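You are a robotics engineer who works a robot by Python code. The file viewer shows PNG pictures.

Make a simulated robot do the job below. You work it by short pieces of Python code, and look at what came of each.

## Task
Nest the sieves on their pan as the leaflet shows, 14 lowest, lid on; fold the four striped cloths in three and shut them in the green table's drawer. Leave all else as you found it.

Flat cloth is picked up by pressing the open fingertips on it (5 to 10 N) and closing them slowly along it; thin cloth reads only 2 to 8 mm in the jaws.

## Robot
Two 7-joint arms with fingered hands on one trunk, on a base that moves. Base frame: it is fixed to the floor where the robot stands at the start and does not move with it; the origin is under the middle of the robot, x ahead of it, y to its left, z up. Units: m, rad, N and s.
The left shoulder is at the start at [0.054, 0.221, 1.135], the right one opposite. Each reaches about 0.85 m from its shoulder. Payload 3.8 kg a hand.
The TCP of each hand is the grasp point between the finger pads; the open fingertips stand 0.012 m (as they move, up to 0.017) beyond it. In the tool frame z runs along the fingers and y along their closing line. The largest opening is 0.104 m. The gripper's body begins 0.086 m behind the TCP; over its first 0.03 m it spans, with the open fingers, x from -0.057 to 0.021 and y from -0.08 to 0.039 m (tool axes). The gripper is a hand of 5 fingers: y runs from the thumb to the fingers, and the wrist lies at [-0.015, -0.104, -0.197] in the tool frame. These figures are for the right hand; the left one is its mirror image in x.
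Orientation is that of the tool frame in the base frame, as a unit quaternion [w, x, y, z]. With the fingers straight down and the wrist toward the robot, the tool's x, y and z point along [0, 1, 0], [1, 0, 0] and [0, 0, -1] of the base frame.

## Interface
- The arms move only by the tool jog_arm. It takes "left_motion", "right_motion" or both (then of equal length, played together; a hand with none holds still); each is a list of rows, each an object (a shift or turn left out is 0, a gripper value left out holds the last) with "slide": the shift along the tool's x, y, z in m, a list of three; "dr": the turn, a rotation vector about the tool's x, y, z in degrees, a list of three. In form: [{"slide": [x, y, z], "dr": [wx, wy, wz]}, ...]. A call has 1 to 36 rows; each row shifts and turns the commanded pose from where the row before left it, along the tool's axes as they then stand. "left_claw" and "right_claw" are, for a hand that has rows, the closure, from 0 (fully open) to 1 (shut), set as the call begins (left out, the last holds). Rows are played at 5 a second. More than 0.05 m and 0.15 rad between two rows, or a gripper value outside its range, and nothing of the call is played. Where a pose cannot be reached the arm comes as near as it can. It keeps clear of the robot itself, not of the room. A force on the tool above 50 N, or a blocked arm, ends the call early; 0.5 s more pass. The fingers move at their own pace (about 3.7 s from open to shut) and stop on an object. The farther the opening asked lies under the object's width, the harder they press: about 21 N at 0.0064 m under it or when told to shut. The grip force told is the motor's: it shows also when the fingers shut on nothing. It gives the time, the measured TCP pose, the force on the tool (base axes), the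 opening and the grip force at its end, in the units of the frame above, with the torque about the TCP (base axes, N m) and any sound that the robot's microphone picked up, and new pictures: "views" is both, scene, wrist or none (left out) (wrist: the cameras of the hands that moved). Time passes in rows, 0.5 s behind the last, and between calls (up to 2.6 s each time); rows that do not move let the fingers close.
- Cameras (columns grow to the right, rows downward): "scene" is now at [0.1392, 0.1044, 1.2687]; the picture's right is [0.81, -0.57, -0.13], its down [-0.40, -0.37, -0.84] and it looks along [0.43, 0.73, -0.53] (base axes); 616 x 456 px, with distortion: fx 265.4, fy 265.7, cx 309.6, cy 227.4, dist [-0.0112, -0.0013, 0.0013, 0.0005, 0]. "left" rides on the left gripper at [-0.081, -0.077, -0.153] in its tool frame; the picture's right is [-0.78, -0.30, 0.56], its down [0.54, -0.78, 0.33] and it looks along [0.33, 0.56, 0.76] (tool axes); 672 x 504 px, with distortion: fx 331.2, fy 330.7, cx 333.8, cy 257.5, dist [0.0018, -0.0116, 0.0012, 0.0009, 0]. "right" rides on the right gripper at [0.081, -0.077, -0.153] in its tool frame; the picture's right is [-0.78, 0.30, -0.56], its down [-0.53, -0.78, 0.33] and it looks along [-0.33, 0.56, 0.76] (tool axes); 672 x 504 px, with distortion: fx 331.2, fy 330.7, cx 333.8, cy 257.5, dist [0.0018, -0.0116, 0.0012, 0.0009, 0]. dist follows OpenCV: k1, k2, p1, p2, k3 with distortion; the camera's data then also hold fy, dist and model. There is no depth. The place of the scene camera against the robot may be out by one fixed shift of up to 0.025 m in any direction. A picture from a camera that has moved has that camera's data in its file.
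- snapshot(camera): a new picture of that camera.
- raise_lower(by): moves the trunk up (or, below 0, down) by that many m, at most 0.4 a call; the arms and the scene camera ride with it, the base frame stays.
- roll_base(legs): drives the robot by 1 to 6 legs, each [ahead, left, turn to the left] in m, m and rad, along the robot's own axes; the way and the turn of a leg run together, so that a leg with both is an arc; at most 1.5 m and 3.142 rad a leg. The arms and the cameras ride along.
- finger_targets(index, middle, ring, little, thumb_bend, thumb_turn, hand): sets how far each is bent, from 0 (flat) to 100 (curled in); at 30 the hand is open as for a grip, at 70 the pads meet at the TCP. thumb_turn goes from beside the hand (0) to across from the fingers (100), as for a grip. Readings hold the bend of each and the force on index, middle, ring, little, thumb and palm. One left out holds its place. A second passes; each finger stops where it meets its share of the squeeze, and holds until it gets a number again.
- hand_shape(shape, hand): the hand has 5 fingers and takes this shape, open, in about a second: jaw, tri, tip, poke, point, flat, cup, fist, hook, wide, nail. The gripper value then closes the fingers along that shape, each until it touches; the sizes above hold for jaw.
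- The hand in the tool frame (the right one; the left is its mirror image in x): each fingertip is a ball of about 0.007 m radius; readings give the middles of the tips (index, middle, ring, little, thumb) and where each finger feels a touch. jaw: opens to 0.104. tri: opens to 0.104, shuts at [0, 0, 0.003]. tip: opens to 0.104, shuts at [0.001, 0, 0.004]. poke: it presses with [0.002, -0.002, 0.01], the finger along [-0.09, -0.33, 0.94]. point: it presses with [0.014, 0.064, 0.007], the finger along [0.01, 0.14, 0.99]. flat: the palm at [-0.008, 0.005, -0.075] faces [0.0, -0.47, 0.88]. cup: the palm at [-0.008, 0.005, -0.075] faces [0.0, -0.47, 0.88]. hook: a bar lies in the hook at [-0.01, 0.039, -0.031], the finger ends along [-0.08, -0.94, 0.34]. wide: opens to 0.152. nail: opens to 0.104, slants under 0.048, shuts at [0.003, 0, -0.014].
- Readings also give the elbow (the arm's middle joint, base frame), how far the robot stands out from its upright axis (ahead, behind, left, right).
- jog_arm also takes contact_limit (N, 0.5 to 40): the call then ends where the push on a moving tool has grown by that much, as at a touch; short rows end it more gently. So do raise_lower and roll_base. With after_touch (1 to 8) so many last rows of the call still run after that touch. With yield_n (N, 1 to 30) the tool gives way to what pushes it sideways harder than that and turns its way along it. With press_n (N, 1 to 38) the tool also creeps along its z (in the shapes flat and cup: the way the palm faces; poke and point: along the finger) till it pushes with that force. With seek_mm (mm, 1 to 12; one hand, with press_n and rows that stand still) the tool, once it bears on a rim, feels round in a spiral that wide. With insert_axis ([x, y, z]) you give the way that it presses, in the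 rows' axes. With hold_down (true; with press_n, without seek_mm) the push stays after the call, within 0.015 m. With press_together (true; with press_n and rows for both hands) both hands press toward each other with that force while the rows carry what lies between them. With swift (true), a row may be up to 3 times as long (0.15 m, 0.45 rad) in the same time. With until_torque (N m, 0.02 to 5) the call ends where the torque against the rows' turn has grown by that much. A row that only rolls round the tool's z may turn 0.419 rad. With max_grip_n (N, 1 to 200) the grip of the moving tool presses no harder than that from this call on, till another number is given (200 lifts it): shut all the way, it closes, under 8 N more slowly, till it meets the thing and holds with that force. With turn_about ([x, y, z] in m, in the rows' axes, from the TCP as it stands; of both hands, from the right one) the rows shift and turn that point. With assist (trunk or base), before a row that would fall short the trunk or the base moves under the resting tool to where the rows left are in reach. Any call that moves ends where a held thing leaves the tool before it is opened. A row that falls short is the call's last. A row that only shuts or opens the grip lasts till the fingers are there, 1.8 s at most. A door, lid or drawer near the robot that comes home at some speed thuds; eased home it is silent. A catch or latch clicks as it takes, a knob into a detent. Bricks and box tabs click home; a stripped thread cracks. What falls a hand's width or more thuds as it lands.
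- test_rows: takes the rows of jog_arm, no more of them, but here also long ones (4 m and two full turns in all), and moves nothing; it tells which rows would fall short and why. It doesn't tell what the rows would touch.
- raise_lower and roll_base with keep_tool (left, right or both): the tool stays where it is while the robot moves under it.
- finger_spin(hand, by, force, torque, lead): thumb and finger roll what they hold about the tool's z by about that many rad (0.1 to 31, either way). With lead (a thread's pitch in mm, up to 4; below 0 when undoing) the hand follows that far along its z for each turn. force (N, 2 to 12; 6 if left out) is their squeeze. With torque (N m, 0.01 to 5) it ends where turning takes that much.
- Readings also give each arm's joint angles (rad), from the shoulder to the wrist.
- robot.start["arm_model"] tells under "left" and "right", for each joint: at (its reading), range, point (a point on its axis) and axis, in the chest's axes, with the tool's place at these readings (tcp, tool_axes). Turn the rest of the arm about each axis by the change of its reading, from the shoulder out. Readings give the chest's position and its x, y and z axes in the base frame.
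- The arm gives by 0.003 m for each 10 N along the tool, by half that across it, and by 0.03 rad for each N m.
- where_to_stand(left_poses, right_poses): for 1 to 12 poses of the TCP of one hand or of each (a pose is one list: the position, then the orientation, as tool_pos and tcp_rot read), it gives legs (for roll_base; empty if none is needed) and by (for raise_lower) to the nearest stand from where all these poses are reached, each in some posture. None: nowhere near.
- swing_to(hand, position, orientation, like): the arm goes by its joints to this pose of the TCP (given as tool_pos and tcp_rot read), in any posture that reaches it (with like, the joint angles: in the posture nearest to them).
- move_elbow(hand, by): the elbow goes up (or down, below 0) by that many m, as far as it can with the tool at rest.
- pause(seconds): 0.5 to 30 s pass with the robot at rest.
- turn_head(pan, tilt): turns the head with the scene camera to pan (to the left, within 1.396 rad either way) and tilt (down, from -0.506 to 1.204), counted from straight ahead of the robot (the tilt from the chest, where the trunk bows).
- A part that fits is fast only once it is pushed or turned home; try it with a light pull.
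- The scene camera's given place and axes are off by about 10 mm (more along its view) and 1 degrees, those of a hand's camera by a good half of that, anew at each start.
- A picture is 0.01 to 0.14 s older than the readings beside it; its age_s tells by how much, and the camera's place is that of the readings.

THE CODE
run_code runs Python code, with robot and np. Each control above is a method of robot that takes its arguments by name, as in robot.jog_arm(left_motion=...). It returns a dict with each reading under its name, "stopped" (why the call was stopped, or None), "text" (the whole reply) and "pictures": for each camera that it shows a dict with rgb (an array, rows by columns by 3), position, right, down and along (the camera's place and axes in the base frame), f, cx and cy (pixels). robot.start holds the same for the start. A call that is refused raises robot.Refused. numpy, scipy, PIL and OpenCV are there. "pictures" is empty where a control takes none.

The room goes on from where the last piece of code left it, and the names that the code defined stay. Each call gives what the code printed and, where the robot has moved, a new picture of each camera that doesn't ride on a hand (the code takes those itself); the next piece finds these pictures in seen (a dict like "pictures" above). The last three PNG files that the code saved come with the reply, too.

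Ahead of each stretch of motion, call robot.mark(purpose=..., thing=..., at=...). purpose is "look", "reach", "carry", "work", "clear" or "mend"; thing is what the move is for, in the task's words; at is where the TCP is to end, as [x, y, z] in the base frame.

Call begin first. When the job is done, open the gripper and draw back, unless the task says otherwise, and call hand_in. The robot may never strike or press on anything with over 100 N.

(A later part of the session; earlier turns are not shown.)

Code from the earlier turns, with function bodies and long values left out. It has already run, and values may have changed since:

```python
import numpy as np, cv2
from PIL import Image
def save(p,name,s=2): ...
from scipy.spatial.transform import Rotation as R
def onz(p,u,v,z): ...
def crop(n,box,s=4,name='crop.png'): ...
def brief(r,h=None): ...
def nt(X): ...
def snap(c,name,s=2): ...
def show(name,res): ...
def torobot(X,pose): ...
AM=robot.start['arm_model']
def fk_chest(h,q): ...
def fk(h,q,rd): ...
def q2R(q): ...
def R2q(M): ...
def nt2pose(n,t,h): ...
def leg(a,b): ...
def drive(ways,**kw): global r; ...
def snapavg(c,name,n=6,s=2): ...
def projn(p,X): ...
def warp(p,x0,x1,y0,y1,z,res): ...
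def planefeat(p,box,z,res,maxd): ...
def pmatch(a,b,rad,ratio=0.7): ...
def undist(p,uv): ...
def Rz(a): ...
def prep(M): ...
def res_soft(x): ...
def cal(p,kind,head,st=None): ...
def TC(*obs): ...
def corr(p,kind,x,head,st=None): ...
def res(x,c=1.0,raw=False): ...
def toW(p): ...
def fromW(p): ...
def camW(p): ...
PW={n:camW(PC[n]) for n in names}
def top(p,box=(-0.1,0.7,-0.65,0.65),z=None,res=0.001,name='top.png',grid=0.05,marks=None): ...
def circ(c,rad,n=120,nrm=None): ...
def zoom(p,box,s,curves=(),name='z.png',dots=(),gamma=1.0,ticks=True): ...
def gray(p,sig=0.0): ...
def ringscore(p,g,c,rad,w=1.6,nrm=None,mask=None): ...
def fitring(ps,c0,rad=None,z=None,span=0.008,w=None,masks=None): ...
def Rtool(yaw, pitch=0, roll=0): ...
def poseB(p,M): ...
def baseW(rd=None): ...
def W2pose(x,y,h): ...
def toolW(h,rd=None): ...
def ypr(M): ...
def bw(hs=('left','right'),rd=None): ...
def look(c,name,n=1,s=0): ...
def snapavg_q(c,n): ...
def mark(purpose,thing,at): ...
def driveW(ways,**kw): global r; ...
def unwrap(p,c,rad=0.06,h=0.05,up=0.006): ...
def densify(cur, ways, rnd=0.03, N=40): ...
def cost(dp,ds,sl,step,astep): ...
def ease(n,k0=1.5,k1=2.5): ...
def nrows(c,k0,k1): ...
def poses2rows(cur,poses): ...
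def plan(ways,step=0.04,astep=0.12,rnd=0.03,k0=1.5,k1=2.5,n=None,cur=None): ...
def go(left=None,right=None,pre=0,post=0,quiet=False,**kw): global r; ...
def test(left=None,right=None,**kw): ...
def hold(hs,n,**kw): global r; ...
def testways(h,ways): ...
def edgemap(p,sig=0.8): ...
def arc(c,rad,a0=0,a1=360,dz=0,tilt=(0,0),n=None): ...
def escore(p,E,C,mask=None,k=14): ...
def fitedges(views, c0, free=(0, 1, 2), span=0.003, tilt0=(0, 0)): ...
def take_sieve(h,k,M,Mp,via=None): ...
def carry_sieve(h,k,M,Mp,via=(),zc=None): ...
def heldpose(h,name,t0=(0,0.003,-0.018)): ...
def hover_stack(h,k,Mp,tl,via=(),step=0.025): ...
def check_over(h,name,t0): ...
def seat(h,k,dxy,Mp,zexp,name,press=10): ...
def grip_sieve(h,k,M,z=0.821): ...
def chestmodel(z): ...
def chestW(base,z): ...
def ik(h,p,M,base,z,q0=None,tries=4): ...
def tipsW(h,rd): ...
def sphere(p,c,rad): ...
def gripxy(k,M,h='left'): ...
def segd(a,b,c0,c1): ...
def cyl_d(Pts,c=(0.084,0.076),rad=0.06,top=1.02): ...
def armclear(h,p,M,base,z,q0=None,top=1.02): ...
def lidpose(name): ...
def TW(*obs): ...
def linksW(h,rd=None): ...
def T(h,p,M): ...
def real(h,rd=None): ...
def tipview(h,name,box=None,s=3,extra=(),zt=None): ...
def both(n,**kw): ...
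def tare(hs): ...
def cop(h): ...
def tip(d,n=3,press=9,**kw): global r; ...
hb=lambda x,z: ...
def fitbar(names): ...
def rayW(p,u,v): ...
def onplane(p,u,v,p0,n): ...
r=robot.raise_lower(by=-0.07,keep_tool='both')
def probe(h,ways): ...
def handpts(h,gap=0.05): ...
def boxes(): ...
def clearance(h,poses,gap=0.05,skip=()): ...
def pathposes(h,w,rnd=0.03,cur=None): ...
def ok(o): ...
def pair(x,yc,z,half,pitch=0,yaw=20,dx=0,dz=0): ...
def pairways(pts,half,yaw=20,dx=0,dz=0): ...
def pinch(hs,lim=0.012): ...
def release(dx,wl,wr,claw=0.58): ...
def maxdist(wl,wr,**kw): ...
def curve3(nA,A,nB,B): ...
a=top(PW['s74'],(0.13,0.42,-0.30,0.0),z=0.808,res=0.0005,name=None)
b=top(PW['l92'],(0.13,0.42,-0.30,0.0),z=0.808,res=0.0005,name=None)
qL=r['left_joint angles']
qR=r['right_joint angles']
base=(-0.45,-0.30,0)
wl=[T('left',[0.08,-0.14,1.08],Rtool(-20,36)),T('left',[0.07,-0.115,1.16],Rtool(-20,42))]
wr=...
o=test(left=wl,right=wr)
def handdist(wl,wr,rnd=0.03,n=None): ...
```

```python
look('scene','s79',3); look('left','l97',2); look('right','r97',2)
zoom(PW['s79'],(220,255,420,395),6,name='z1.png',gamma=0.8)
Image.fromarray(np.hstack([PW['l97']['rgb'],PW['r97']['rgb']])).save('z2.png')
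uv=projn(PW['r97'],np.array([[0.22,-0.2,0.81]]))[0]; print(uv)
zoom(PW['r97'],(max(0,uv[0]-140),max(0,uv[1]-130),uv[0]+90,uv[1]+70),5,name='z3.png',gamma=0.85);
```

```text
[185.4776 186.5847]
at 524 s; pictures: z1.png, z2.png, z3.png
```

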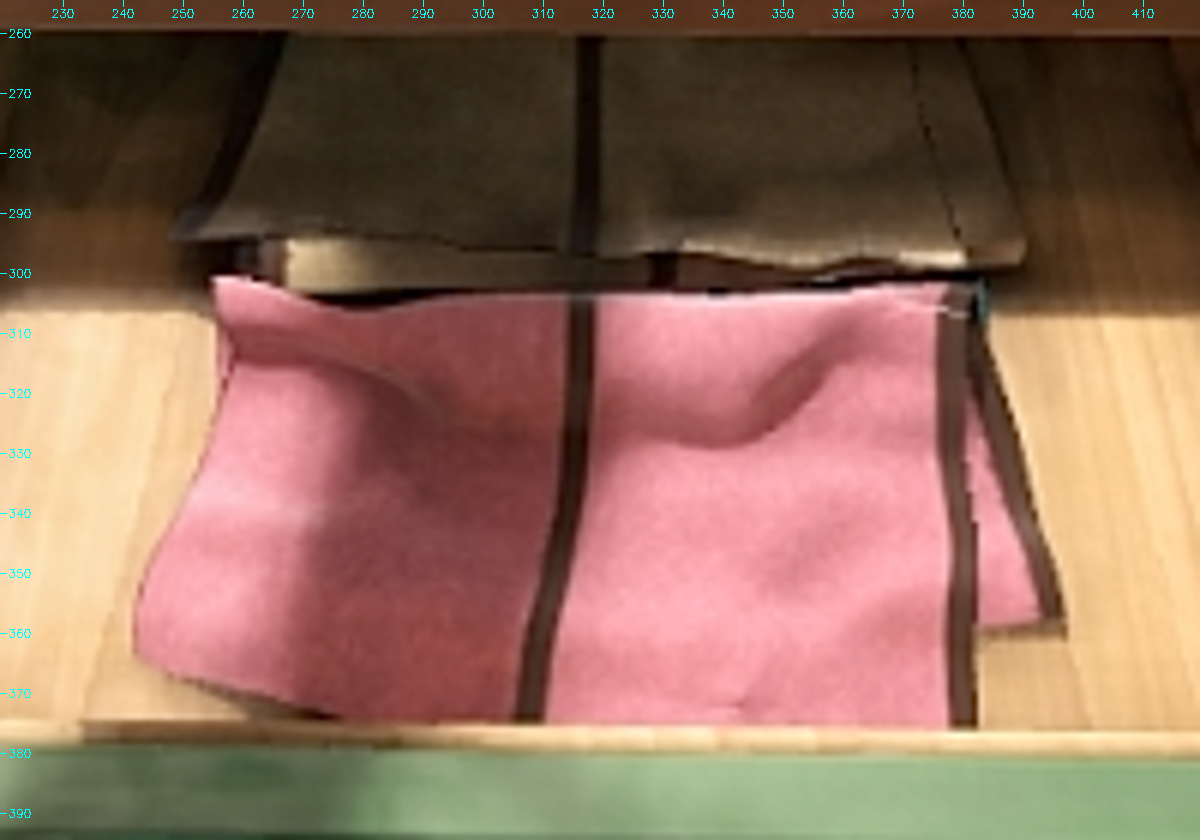

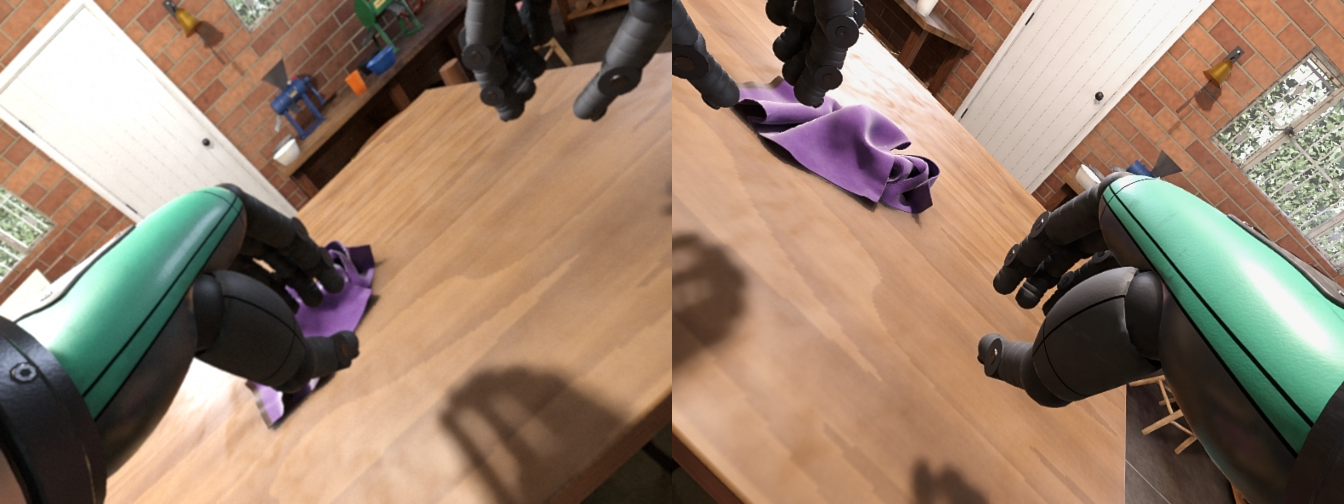

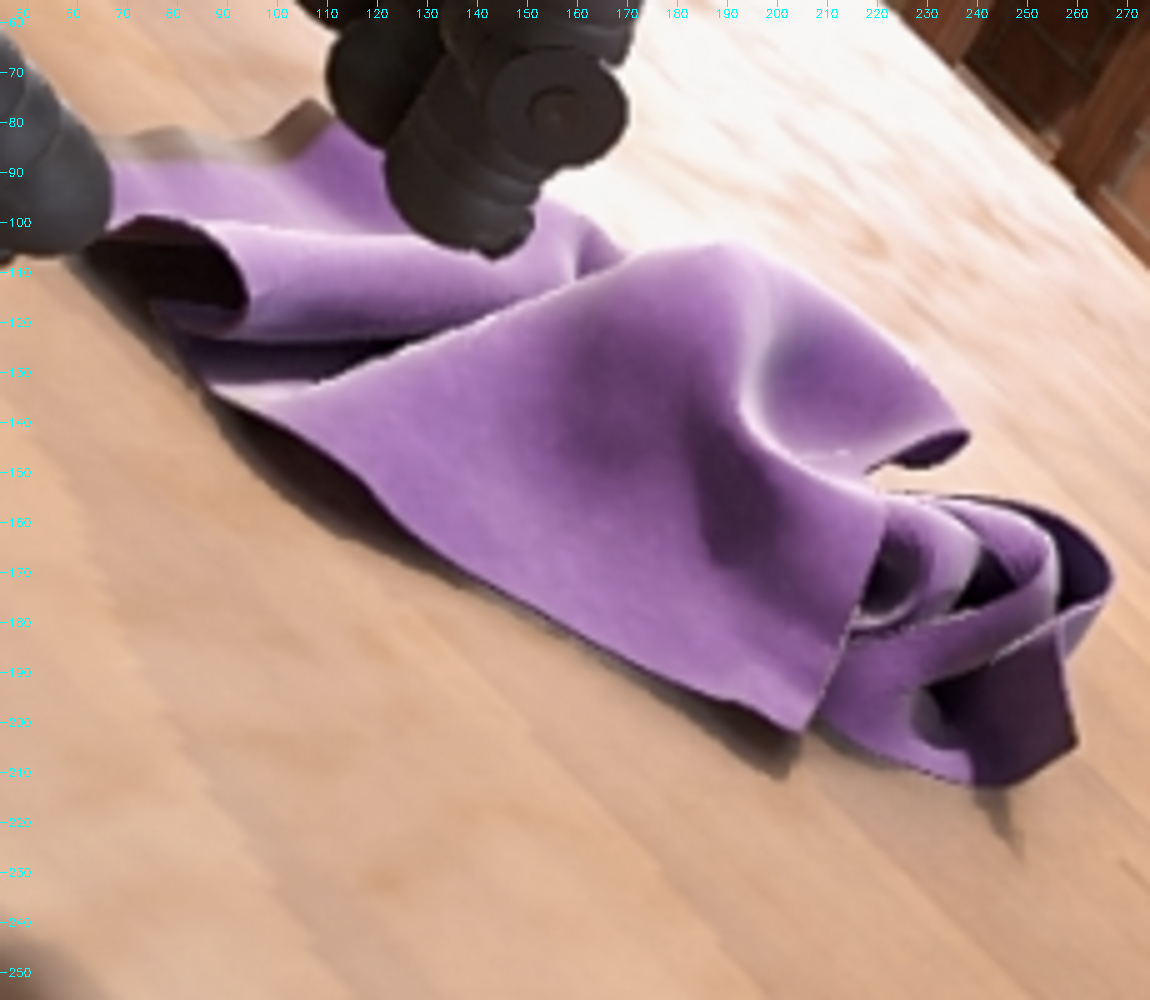

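```python
if ok(o):
    go(left=wl,right=wr,right_claw=0.66,left_claw=0.58,post=1)
look('scene','s80',3,2)
a=tipview('right','r98',box=(130,170,450,480),s=3); Image.fromarray(a).save('z1.png')
print(real('right'),r['right_fingertips'])
```

```text
t 525.6 stopped None base [-0.4581 -0.2949  0.0022] chest [-0.4174 -0.2965  1.0779] pitch 0.237
  left [ 0.0739 -0.119   1.1546] ypr [-20.1  41.6   0.2] F [ 0.2 -0.7  0.3] T [0.05 0.07 0.09] gap 0.0411 grip 0.1 [0.1, 0.1, 0.0, 0.0, 0.0, 0.0] q [1.094, 0.553, -0.045, 2.288, 0.777, -1.55, 0.325]
  right [ 0.2102 -0.2038  0.883 ] ypr [19.8  0.1 -0.2] F [-0.2  0.1  0.2] T [-0.02 -0.04 -0.01] gap 0.0343 grip 0.1 [0.1, 0.1, 0.0, 0.0, 0.1, 0.1] q [1.431, -0.049, -0.892, 1.096, 0.552, -1.375, 0.501]
  >> left joints allow a turn about the tool's z of: [3.665, -0.873]
  >> right joints allow a turn about the tool's z of: [0.873, -1.047]
[ 0.2055 -0.1997  0.884 ] [[0.0052, 0.0248, 0.0037], [-0.0107, 0.0247, 0.0032], [-0.0287, 0.0245, 0.0005], [-0.0437, 0.0277, -0.0122], [0.0002, -0.0257, 0.0032]]
at 526 s; pictures: scene, s80.png, z1.png
```

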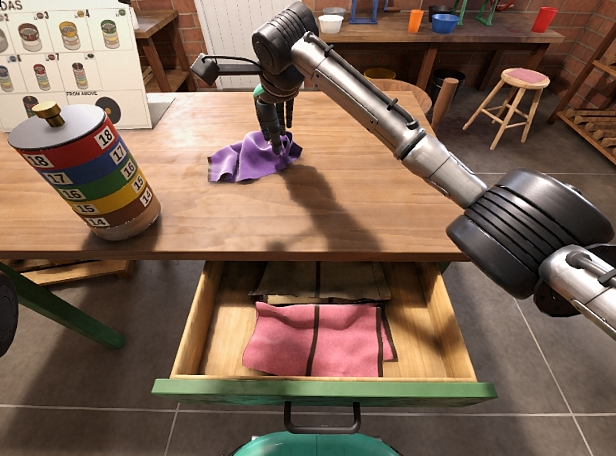

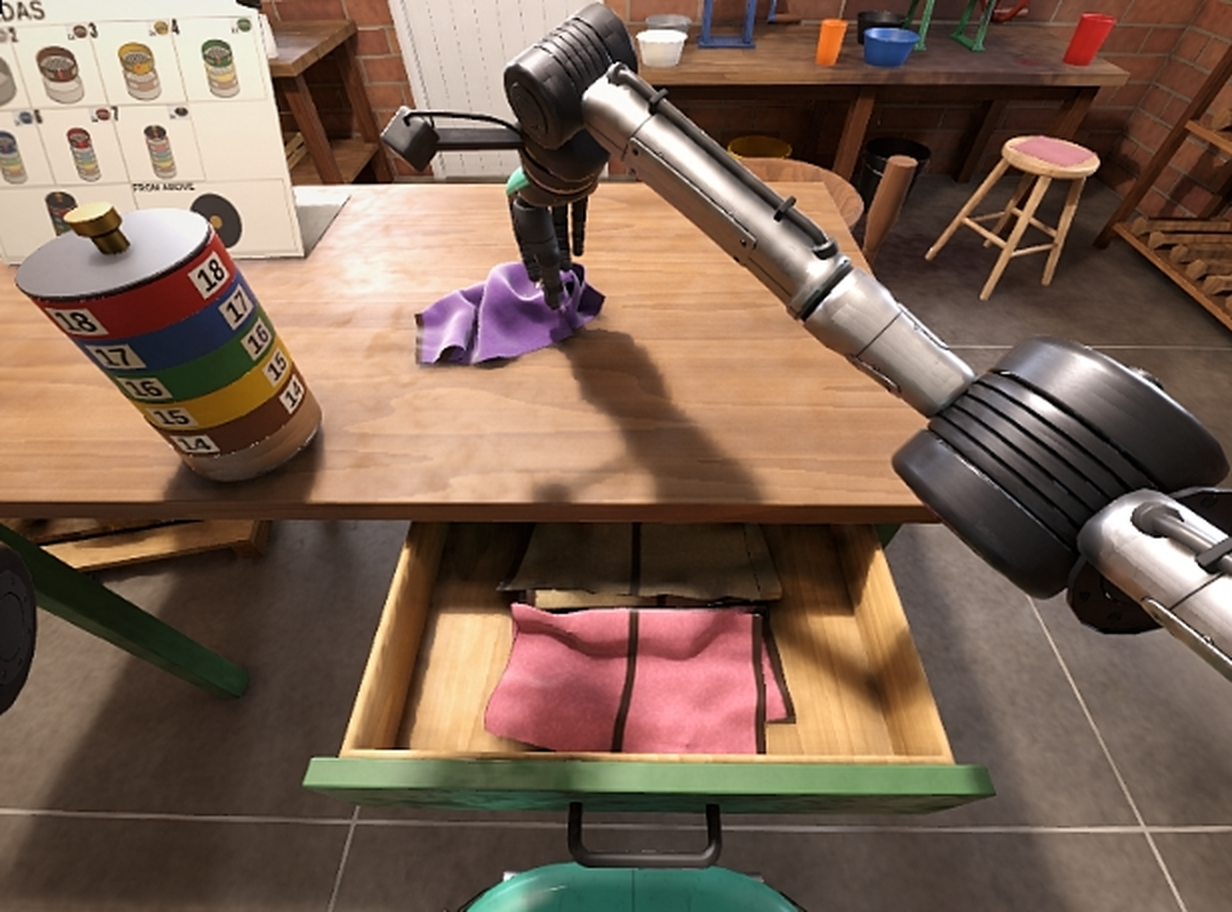

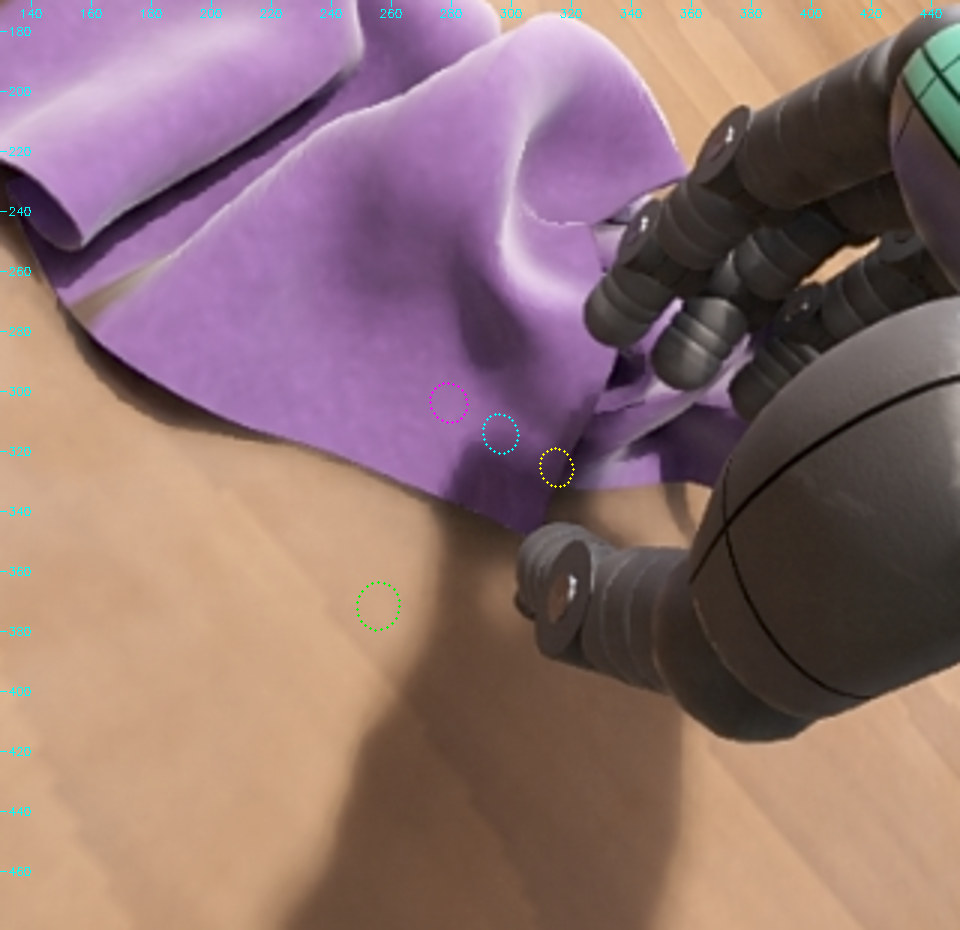

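```python
E98=[(161,282),(178,294),(200,307),(230,316),(255,325),(280,337),(304,347)]
E97=[(87,133),(105,143),(118,152),(126,162),(145,174),(170,188),(187,195),(194,197),(205,201.5)]
ed=curve3('r98',E98,'r97',E97)
for X,e in ed: print(X,e)
print('right edge'); 
for X,e in curve3('r98',[(313,335),(322,315),(333,295)],'r97',[(205,201.5),(214,181),(221,158)]): print(X,e)
print('lower', [onz(PW['r98'],u,v,0.806) for u,v in [(315,332),(340,332),(362,330)]],[onz(PW['r97'],u,v,0.806) for u,v in [(208,199),(222,207),(239,212)]])
```

```text
[ 0.1723 -0.1255  0.8127] [0.0, 0.0]
[ 0.174  -0.1375  0.8156] [0.0001, 0.0001]
[ 0.1785 -0.1519  0.816 ] [0.0, 0.0]
[ 0.1921 -0.1687  0.8067] [0.0001, 0.0001]
[ 0.2014 -0.185   0.8058] [0.0, 0.0]
[ 0.208  -0.2032  0.8089] [0.0, 0.0]
[ 0.2142 -0.2197  0.8143] [0.0, 0.0]
right edge
[ 0.2296 -0.2211  0.8073] [0.0, 0.0]
[ 0.241  -0.2135  0.8171] [0.0, 0.0]
[ 0.2487 -0.2053  0.8338] [0.0, 0.0]
lower [array([ 0.2333, -0.2212,  0.806 ]), array([ 0.2506, -0.2372,  0.806 ]), array([ 0.2686, -0.2516,  0.806 ])] [array([ 0.2375, -0.2189,  0.806 ]), array([ 0.2451, -0.2335,  0.806 ]), array([ 0.2616, -0.2467,  0.806 ])]
at 526 s; pictures: none, as the robot has not moved
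```

```python
Mr=Rtool(21,4,-7)
w=[T('right',[0.2115,-0.182,0.85],Mr),T('right',[0.2115,-0.182,0.823],Mr)]
o=test(right=w,step=0.02)
if ok(o):
    mark('reach','purple striped cloth',[0.2115,-0.182,0.814])
    go(right=w,step=0.02,rnd=0.015)
    a=tipview('right','r99',box=(170,200,450,460),s=3)
    pinch(['right'],0.012)
    b=tipview('right','r100',box=(170,200,450,460),s=3)
    Image.fromarray(np.hstack([a,b])).save('z1.png')
```

```text
5 rows: every row is in reach
right fingertips at the last pose, as now bent (base frame): [[0.66, 0.775, 0.82], [0.65, 0.788, 0.822], [0.641, 0.802, 0.828], [0.631, 0.811, 0.842], [0.697, 0.81, 0.819]]
t 527.1 stopped None base [-0.4581 -0.2949  0.0022] chest [-0.4171 -0.2964  1.0769] pitch 0.238
  right [ 0.2165 -0.1862  0.8232] ypr [21.4  4.1 -6.8] F [ 0.  -0.2  1.7] T [-0.01  0.05  0.01] gap 0.0343 grip 0.0 [0.0, 0.0, 0.0, 0.1, 0.0, 0.1] q [1.51, -0.021, -1.265, 1.044, 0.63, -1.166, 0.674]
  >> right joints allow a turn about the tool's z of: [0.873, -1.047]
t 528.5 stopped None base [-0.4581 -0.2949  0.0022] chest [-0.4176 -0.2965  1.077 ] pitch 0.238
  right [ 0.2172 -0.1864  0.818 ] ypr [21.3  4.3 -6.7] F [-0.6 -1.   5.5] T [ 0.06 -0.06  0.  ] gap 0.036 grip 0.0 [0.0, 0.1, 0.0, 0.0, 0.0, 0.0] q [1.501, -0.021, -1.265, 1.037, 0.62, -1.152, 0.674]
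  >> left_mean force: [-0.51, 0.25, 0.32]
  >> right_mean force: [0.26, 0.46, 3.34]
  >> right joints allow a turn about the tool's z of: [0.873, -0.873]
right F [-0.6251 -0.7611  3.8   ] centre of pressure in tool x,y (mm) [ 6.5 35.5] gap 0.036
right F [-1.3164 -0.259   7.4   ] centre of pressure in tool x,y (mm) [ 2.  -1.3] gap 0.0367
t 533.5 stopped None base [-0.458  -0.2948  0.0022] chest [-0.4181 -0.2965  1.0768] pitch 0.237
  right [ 0.2184 -0.1864  0.8179] ypr [21.5  5.4 -6.8] F [0.9 0.2 9.4] T [ 0.06 -0.09 -0.01] gap 0.0 grip 21.1 [0.0, 0.0, 0.0, 0.0, 0.0, 0.0] q [1.494, -0.01, -1.269, 1.054, 0.6, -1.14, 0.689]
  >> left_mean force: [-0.47, 0.27, 0.26]
  >> right_mean force: [-0.82, -0.76, 8.86]
  >> right joints allow a turn about the tool's z of: [0.873, -1.047]
right [[0.0056, 0.0131, 0.0036], [-0.0119, 0.0037, 0.0051], [-0.0272, 0.0017, -0.0005], [-0.0429, 0.0041, -0.0114], [0.0018, 0.0001, 0.0017]]
at 533 s; pictures: scene, z1.png
```

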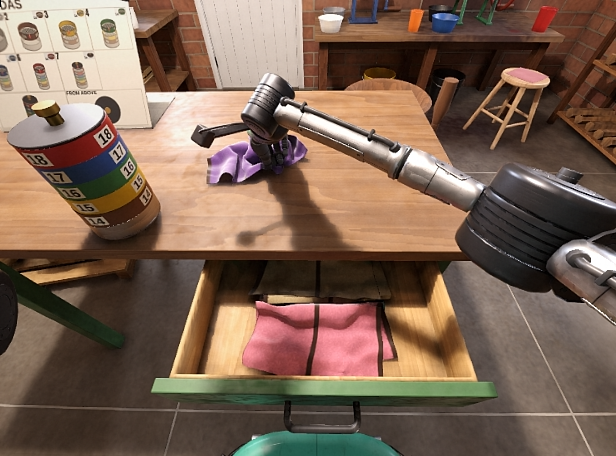

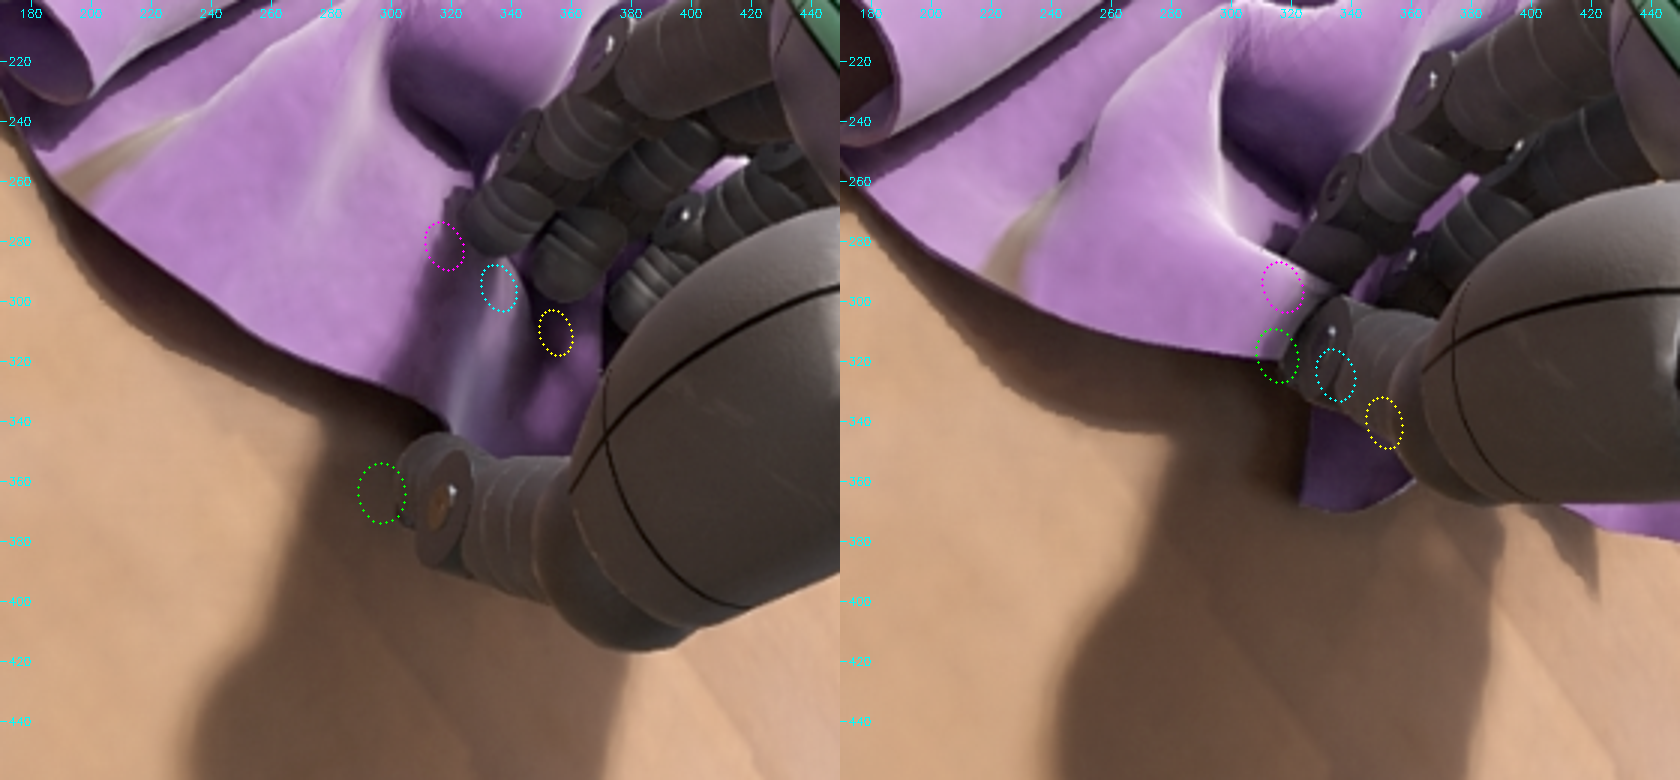

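```python
Mr=Rtool(21,6,-4)
w=[T('right',[0.211,-0.186,0.84],Mr),T('right',[0.195,-0.235,0.862],Mr)]
o=test(right=w,step=0.018,rnd=0.015)
if ok(o):
    mark('work','purple striped cloth',[0.195,-0.235,0.862])
    go(right=w,step=0.018,rnd=0.015)
    print(r['right_fingertips'])
    look('scene','s81',2); p=look('right','r101',2)
    a=zoom(p,(60,120,520,500),2,name=None,gamma=0.8); b=zoom(PW['s81'],(190,100,342,227),6,name=None,gamma=0.8)[:760]
    Image.fromarray(np.hstack([a,b])).save('z1.png')
```

```text
6 rows: every row is in reach
right fingertips at the last pose, as now bent (base frame): [[0.672, 0.838, 0.854], [0.669, 0.858, 0.854], [0.662, 0.871, 0.859], [0.653, 0.883, 0.873], [0.681, 0.849, 0.855]]
t 535.0 stopped None base [-0.458  -0.2948  0.0022] chest [-0.4172 -0.2965  1.0769] pitch 0.238
  right [ 0.1991 -0.2401  0.8568] ypr [20.9  5.4 -4. ] F [-0.  -0.1  0.4] T [0.01 0.02 0.01] gap 0.0 grip 20.9 [0.0, 0.0, 0.0, 0.0, 0.0, 0.1] q [1.475, 0.215, -1.185, 1.372, 0.661, -1.255, 0.693]
  >> right joints allow a turn about the tool's z of: [1.396, -1.396]
[[0.0072, 0.0127, 0.0036], [-0.0119, 0.0037, 0.0051], [-0.0272, 0.0017, -0.0005], [-0.0429, 0.0041, -0.0114], [0.0018, 0.0001, 0.0017]]
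at 535 s; pictures: scene, z1.png
```

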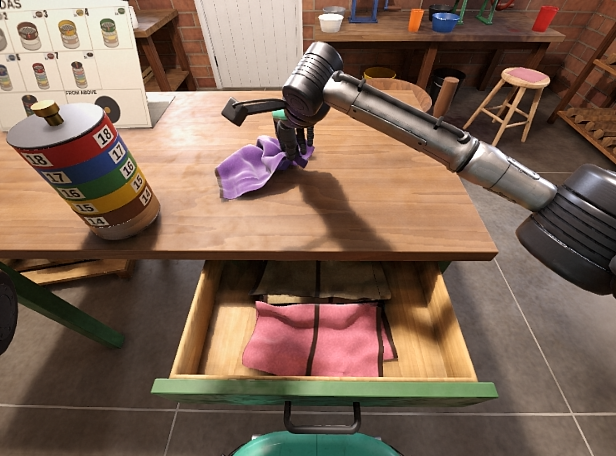

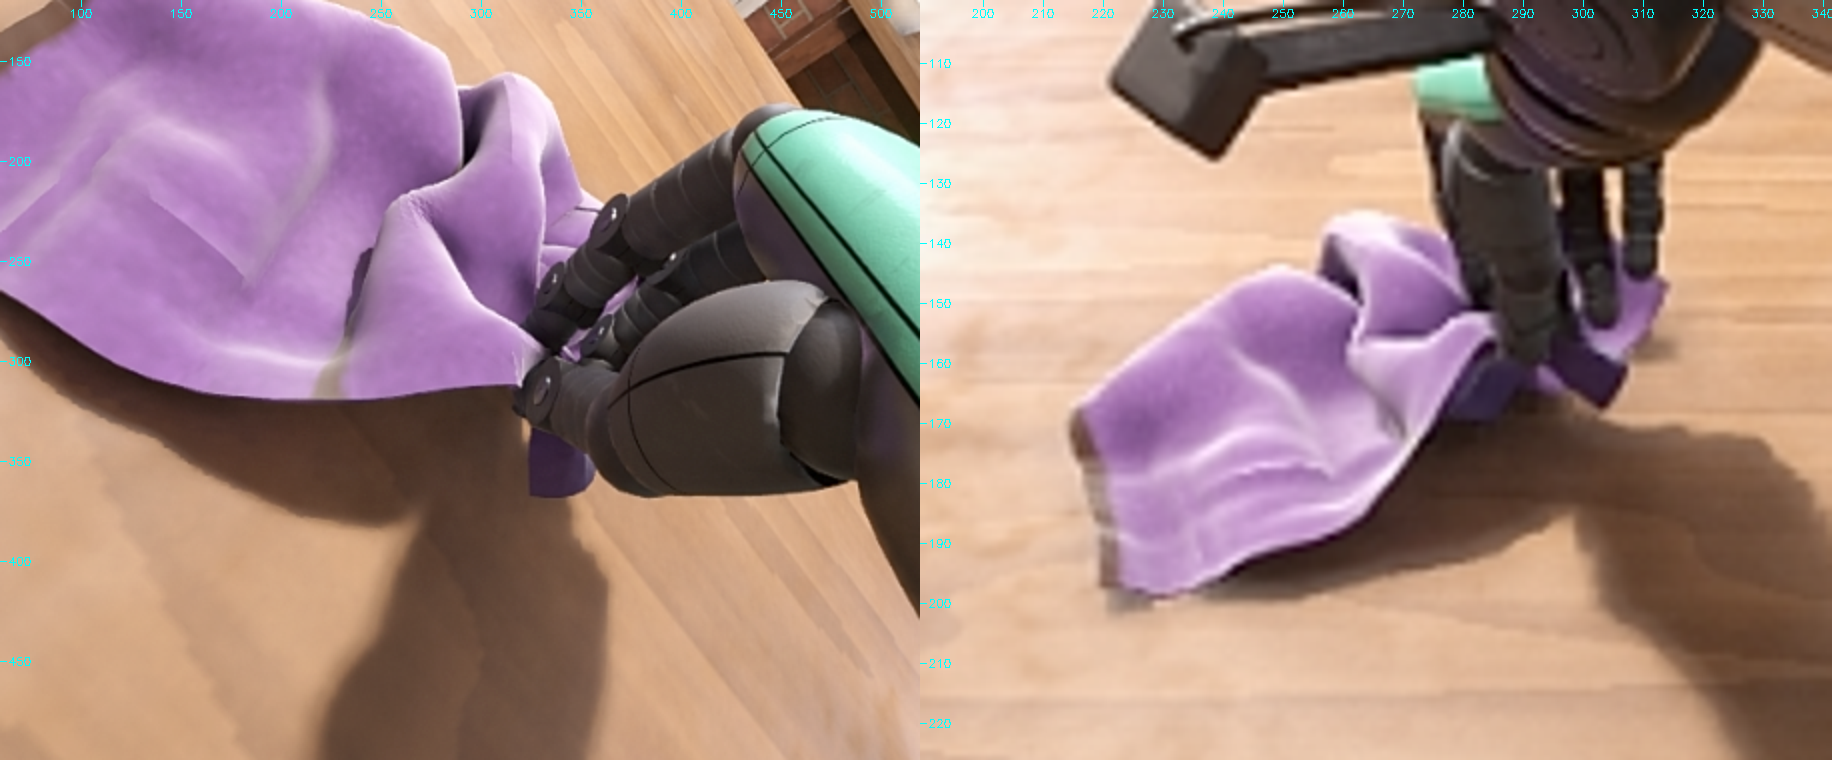

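```python
p=look('left','l101',3)
uv=projn(p,real('right')[None])[0]; print(uv)
save(p,'l101.png',1)
zoom(PW['r101'],(280,200,440,400),6,name='z2.png',gamma=0.6)
look('scene','s81',6)
zoom(PW['s81'],(250,120,330,185),14,name='z3.png',gamma=0.65);
```

```text
[570.4938 409.3539]
at 535 s; pictures: l101.png, z2.png, z3.png
```

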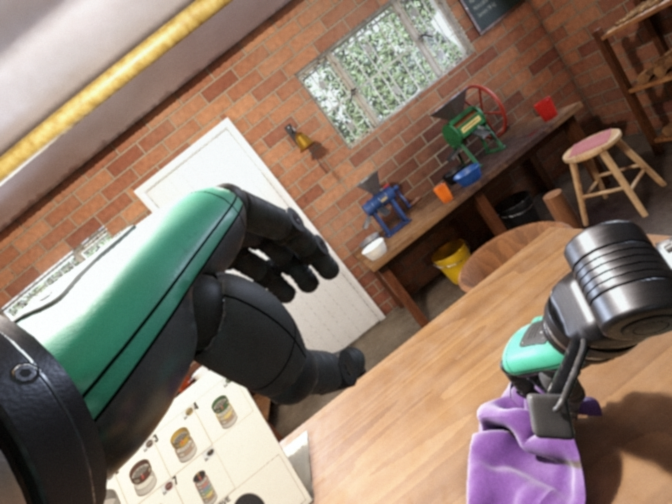

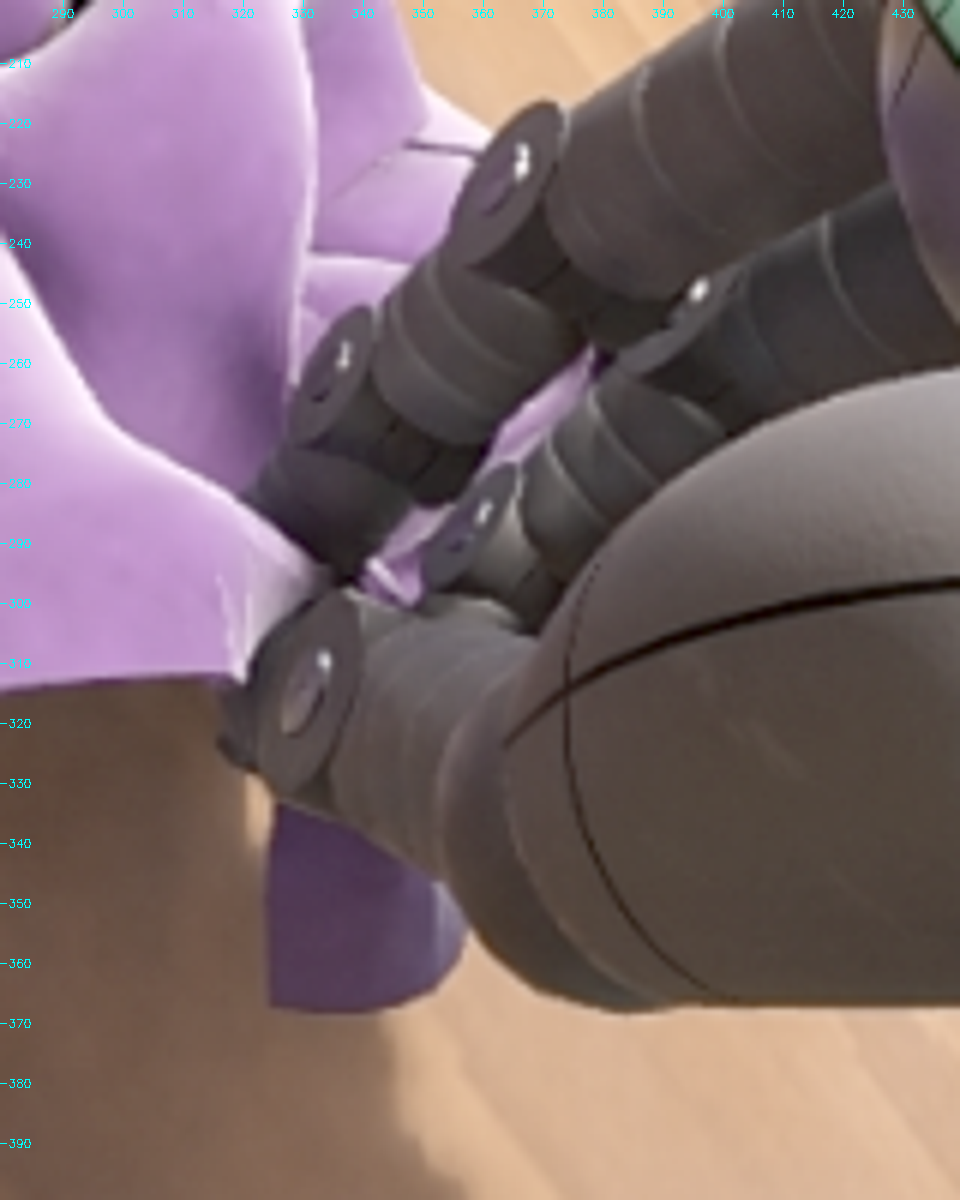

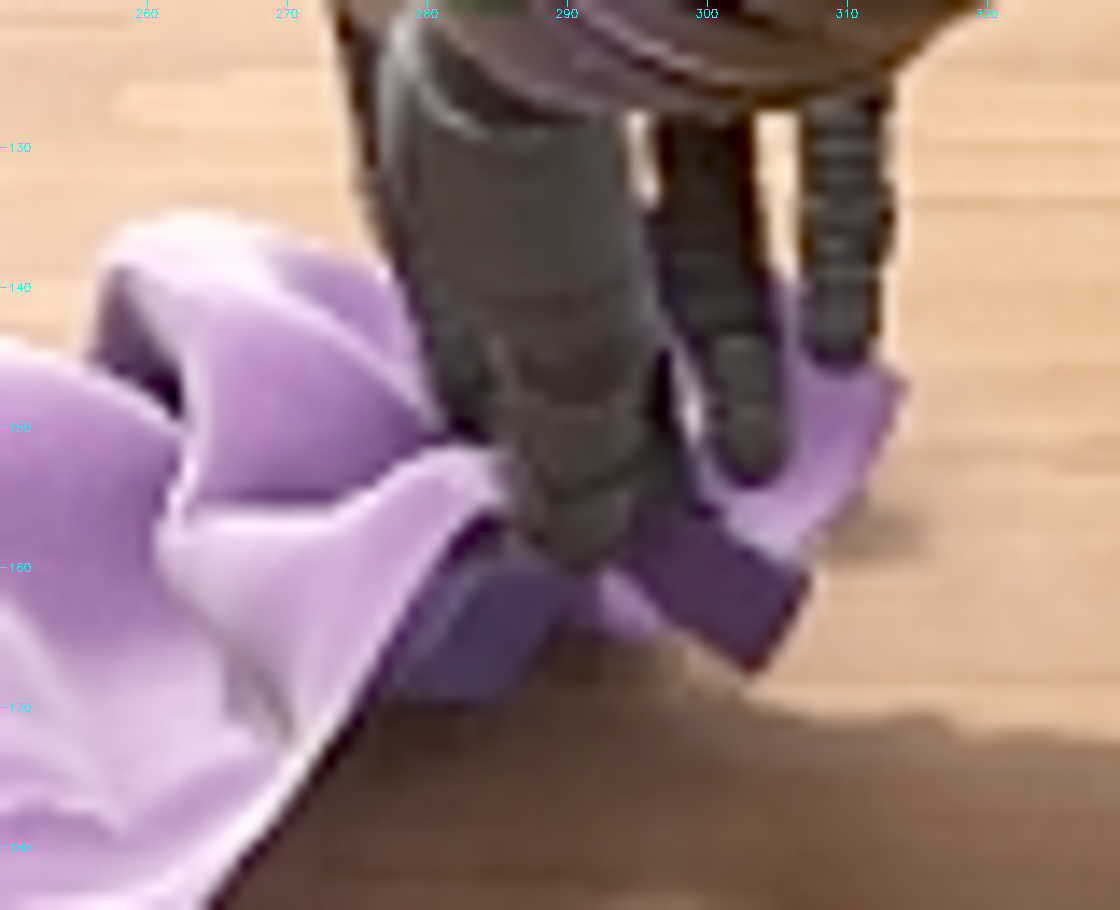

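```python
print('A',onz(PW['s81'],220,197,0.808),'B',onz(PW['s81'],314,147,0.832),onz(PW['s81'],314,147,0.87),'low',onz(PW['s81'],283,170,0.804))
Mr=Rtool(20,6,0)
w=[T('right',[0.185,-0.30,0.885],Mr),T('right',[0.175,-0.385,0.862],Mr)]
o=test(right=w,step=0.025,rnd=0.03)
if ok(o):
    mark('work','purple striped cloth',[0.175,-0.385,0.862])
    go(right=w,step=0.025,rnd=0.03)
    print(r['right_fingertips'])
    look('scene','s82',4); p=look('right','r102',2); look('left','l102',2)
    zoom(PW['s82'],(240,100,420,240),7,name='z1.png',gamma=0.75)
    Image.fromarray(np.hstack([PW['l102']['rgb'],PW['r102']['rgb']])).save('z2.png')
```

```text
A [ 0.1262 -0.0942  0.808 ] B [ 0.2648 -0.2842  0.832 ] [ 0.2074 -0.2842  0.87  ] low [ 0.2175 -0.2147  0.804 ]
8 rows: every row is in reach
right fingertips at the last pose, as now bent (base frame): [[0.652, 0.986, 0.86], [0.648, 1.006, 0.858], [0.642, 1.02, 0.862], [0.632, 1.032, 0.875], [0.661, 0.998, 0.86]]
t 537.1 stopped None base [-0.458  -0.2948  0.0022] chest [-0.4172 -0.2965  1.0769] pitch 0.238
  right [ 0.1797 -0.3887  0.8628] ypr [19.9  5.9  0.1] F [-0.2  0.1  0.3] T [-0.02 -0.   -0.01] gap 0.0 grip 20.9 [0.0, 0.0, 0.1, 0.0, 0.0, 0.0] q [1.361, 0.681, -1.059, 1.714, 0.853, -1.185, 0.586]
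  >> right joints allow a turn about the tool's z of: [2.443, -1.92]
[[0.0072, 0.0127, 0.0036], [-0.0119, 0.0037, 0.0051], [-0.0272, 0.0017, -0.0005], [-0.0429, 0.0041, -0.0114], [0.0018, 0.0001, 0.0017]]
at 537 s; pictures: scene, z1.png, z2.png
```

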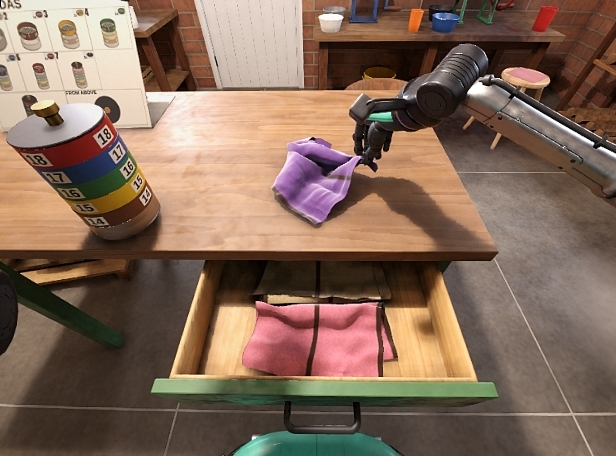

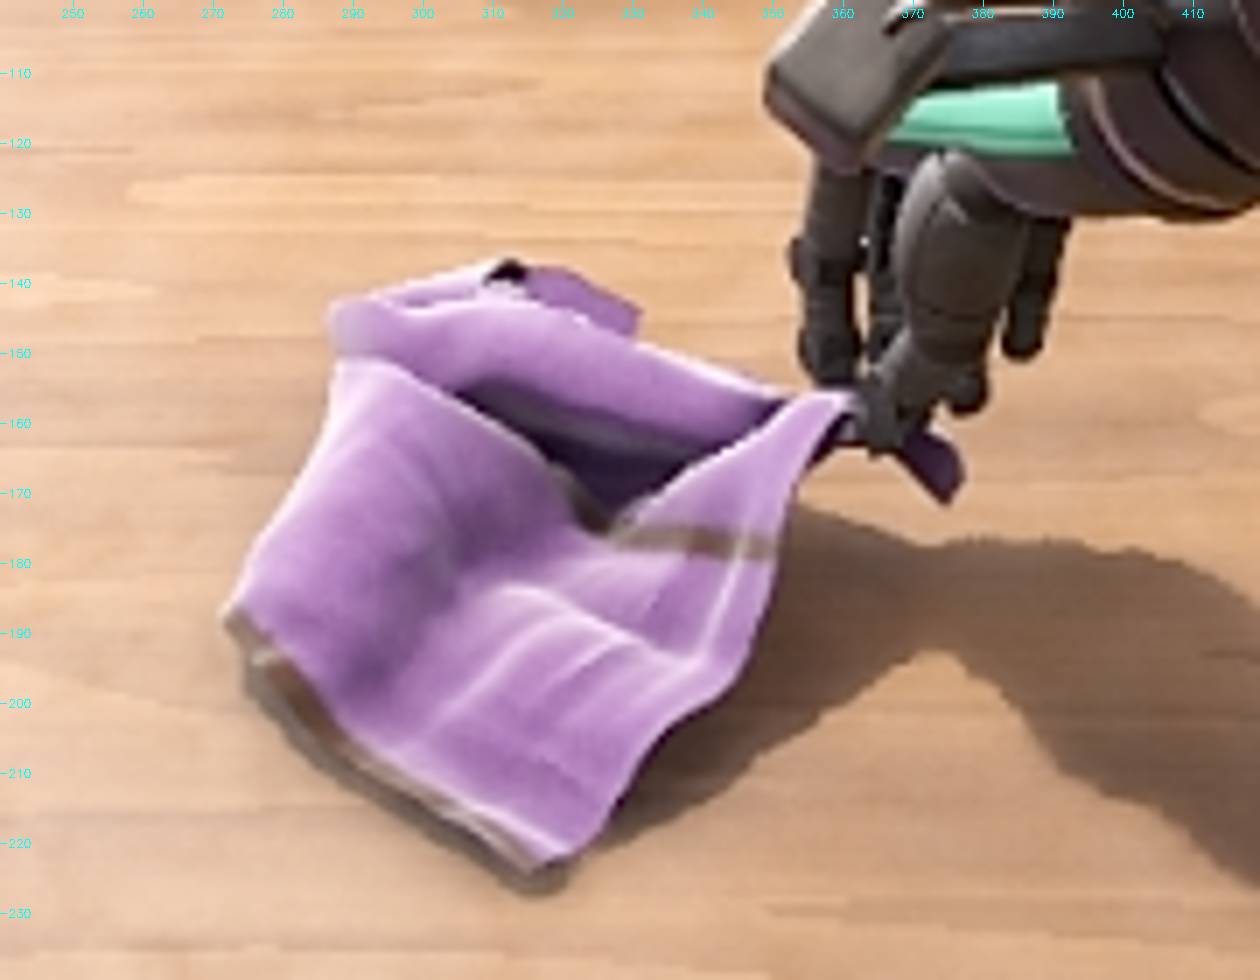

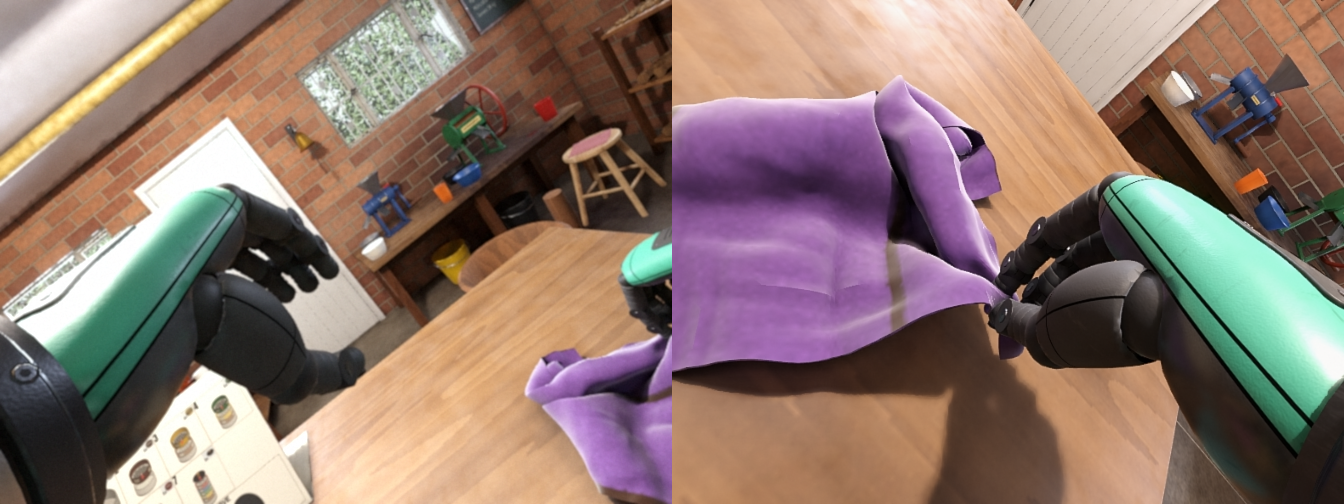

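```python
for nm,(u,v) in dict(A=(316,223),A2=(322,221),e1=(333,204),e2=(344,196),mid=(350,178),s1=(300,214),s2=(285,202),s3=(272,188)).items():
    print(nm,onz(PW['s82'],u,v,0.808),onz(PW['s82'],u,v,0.82))
print(TW(('s82',350.5,178),('r102',224,330)))
E82=[(316,223),(322,221),(327,214),(333,204),(344,196),(349,185),(350.5,178),(353,168),(359,159)]
for X,e in curve3('r102',[(0,367),(50,362),(120,361),(180,351),(224,330),(280,307)],'s82',E82): print(X,e)
top(PW['s82'],(0.0,0.35,-0.48,-0.13),z=0.808,res=0.0004,name='z1.png');
zoom(PW['l102'],(500,320,672,504),5,name='z2.png',gamma=0.8);
```

```text
A [ 0.0577 -0.2884  0.808 ] [ 0.0474 -0.2883  0.82  ]
A2 [ 0.0626 -0.2996  0.808 ] [ 0.0522 -0.2991  0.82  ]
e1 [ 0.1069 -0.3219  0.808 ] [ 0.095  -0.3207  0.82  ]
e2 [ 0.1295 -0.3451  0.808 ] [ 0.117  -0.3431  0.82  ]
mid [ 0.1853 -0.3619  0.808 ] [ 0.1709 -0.3594  0.82  ]
s1 [ 0.0801 -0.2581  0.808 ] [ 0.0691 -0.2589  0.82  ]
s2 [ 0.1122 -0.2272  0.808 ] [ 0.1001 -0.229   0.82  ]
s3 [ 0.1532 -0.1971  0.808 ] [ 0.1398 -0.1999  0.82  ]
(array([ 0.1294, -0.3525,  0.8548]), [0.0006, 0.0006])
[ 0.0705 -0.3029  0.8054] [0.0, 0.0]
[ 0.082  -0.3158  0.8233] [0.0, 0.0]
[ 0.0983 -0.333   0.8296] [0.0001, 0.0001]
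[ 0.1173 -0.3463  0.8327] [0.0, 0.0]
[ 0.1466 -0.3535  0.8154] [0.0, 0.0]
[ 0.1523 -0.3612  0.8647] [0.0, 0.0]
at 537 s; pictures: z1.png, z2.png
```

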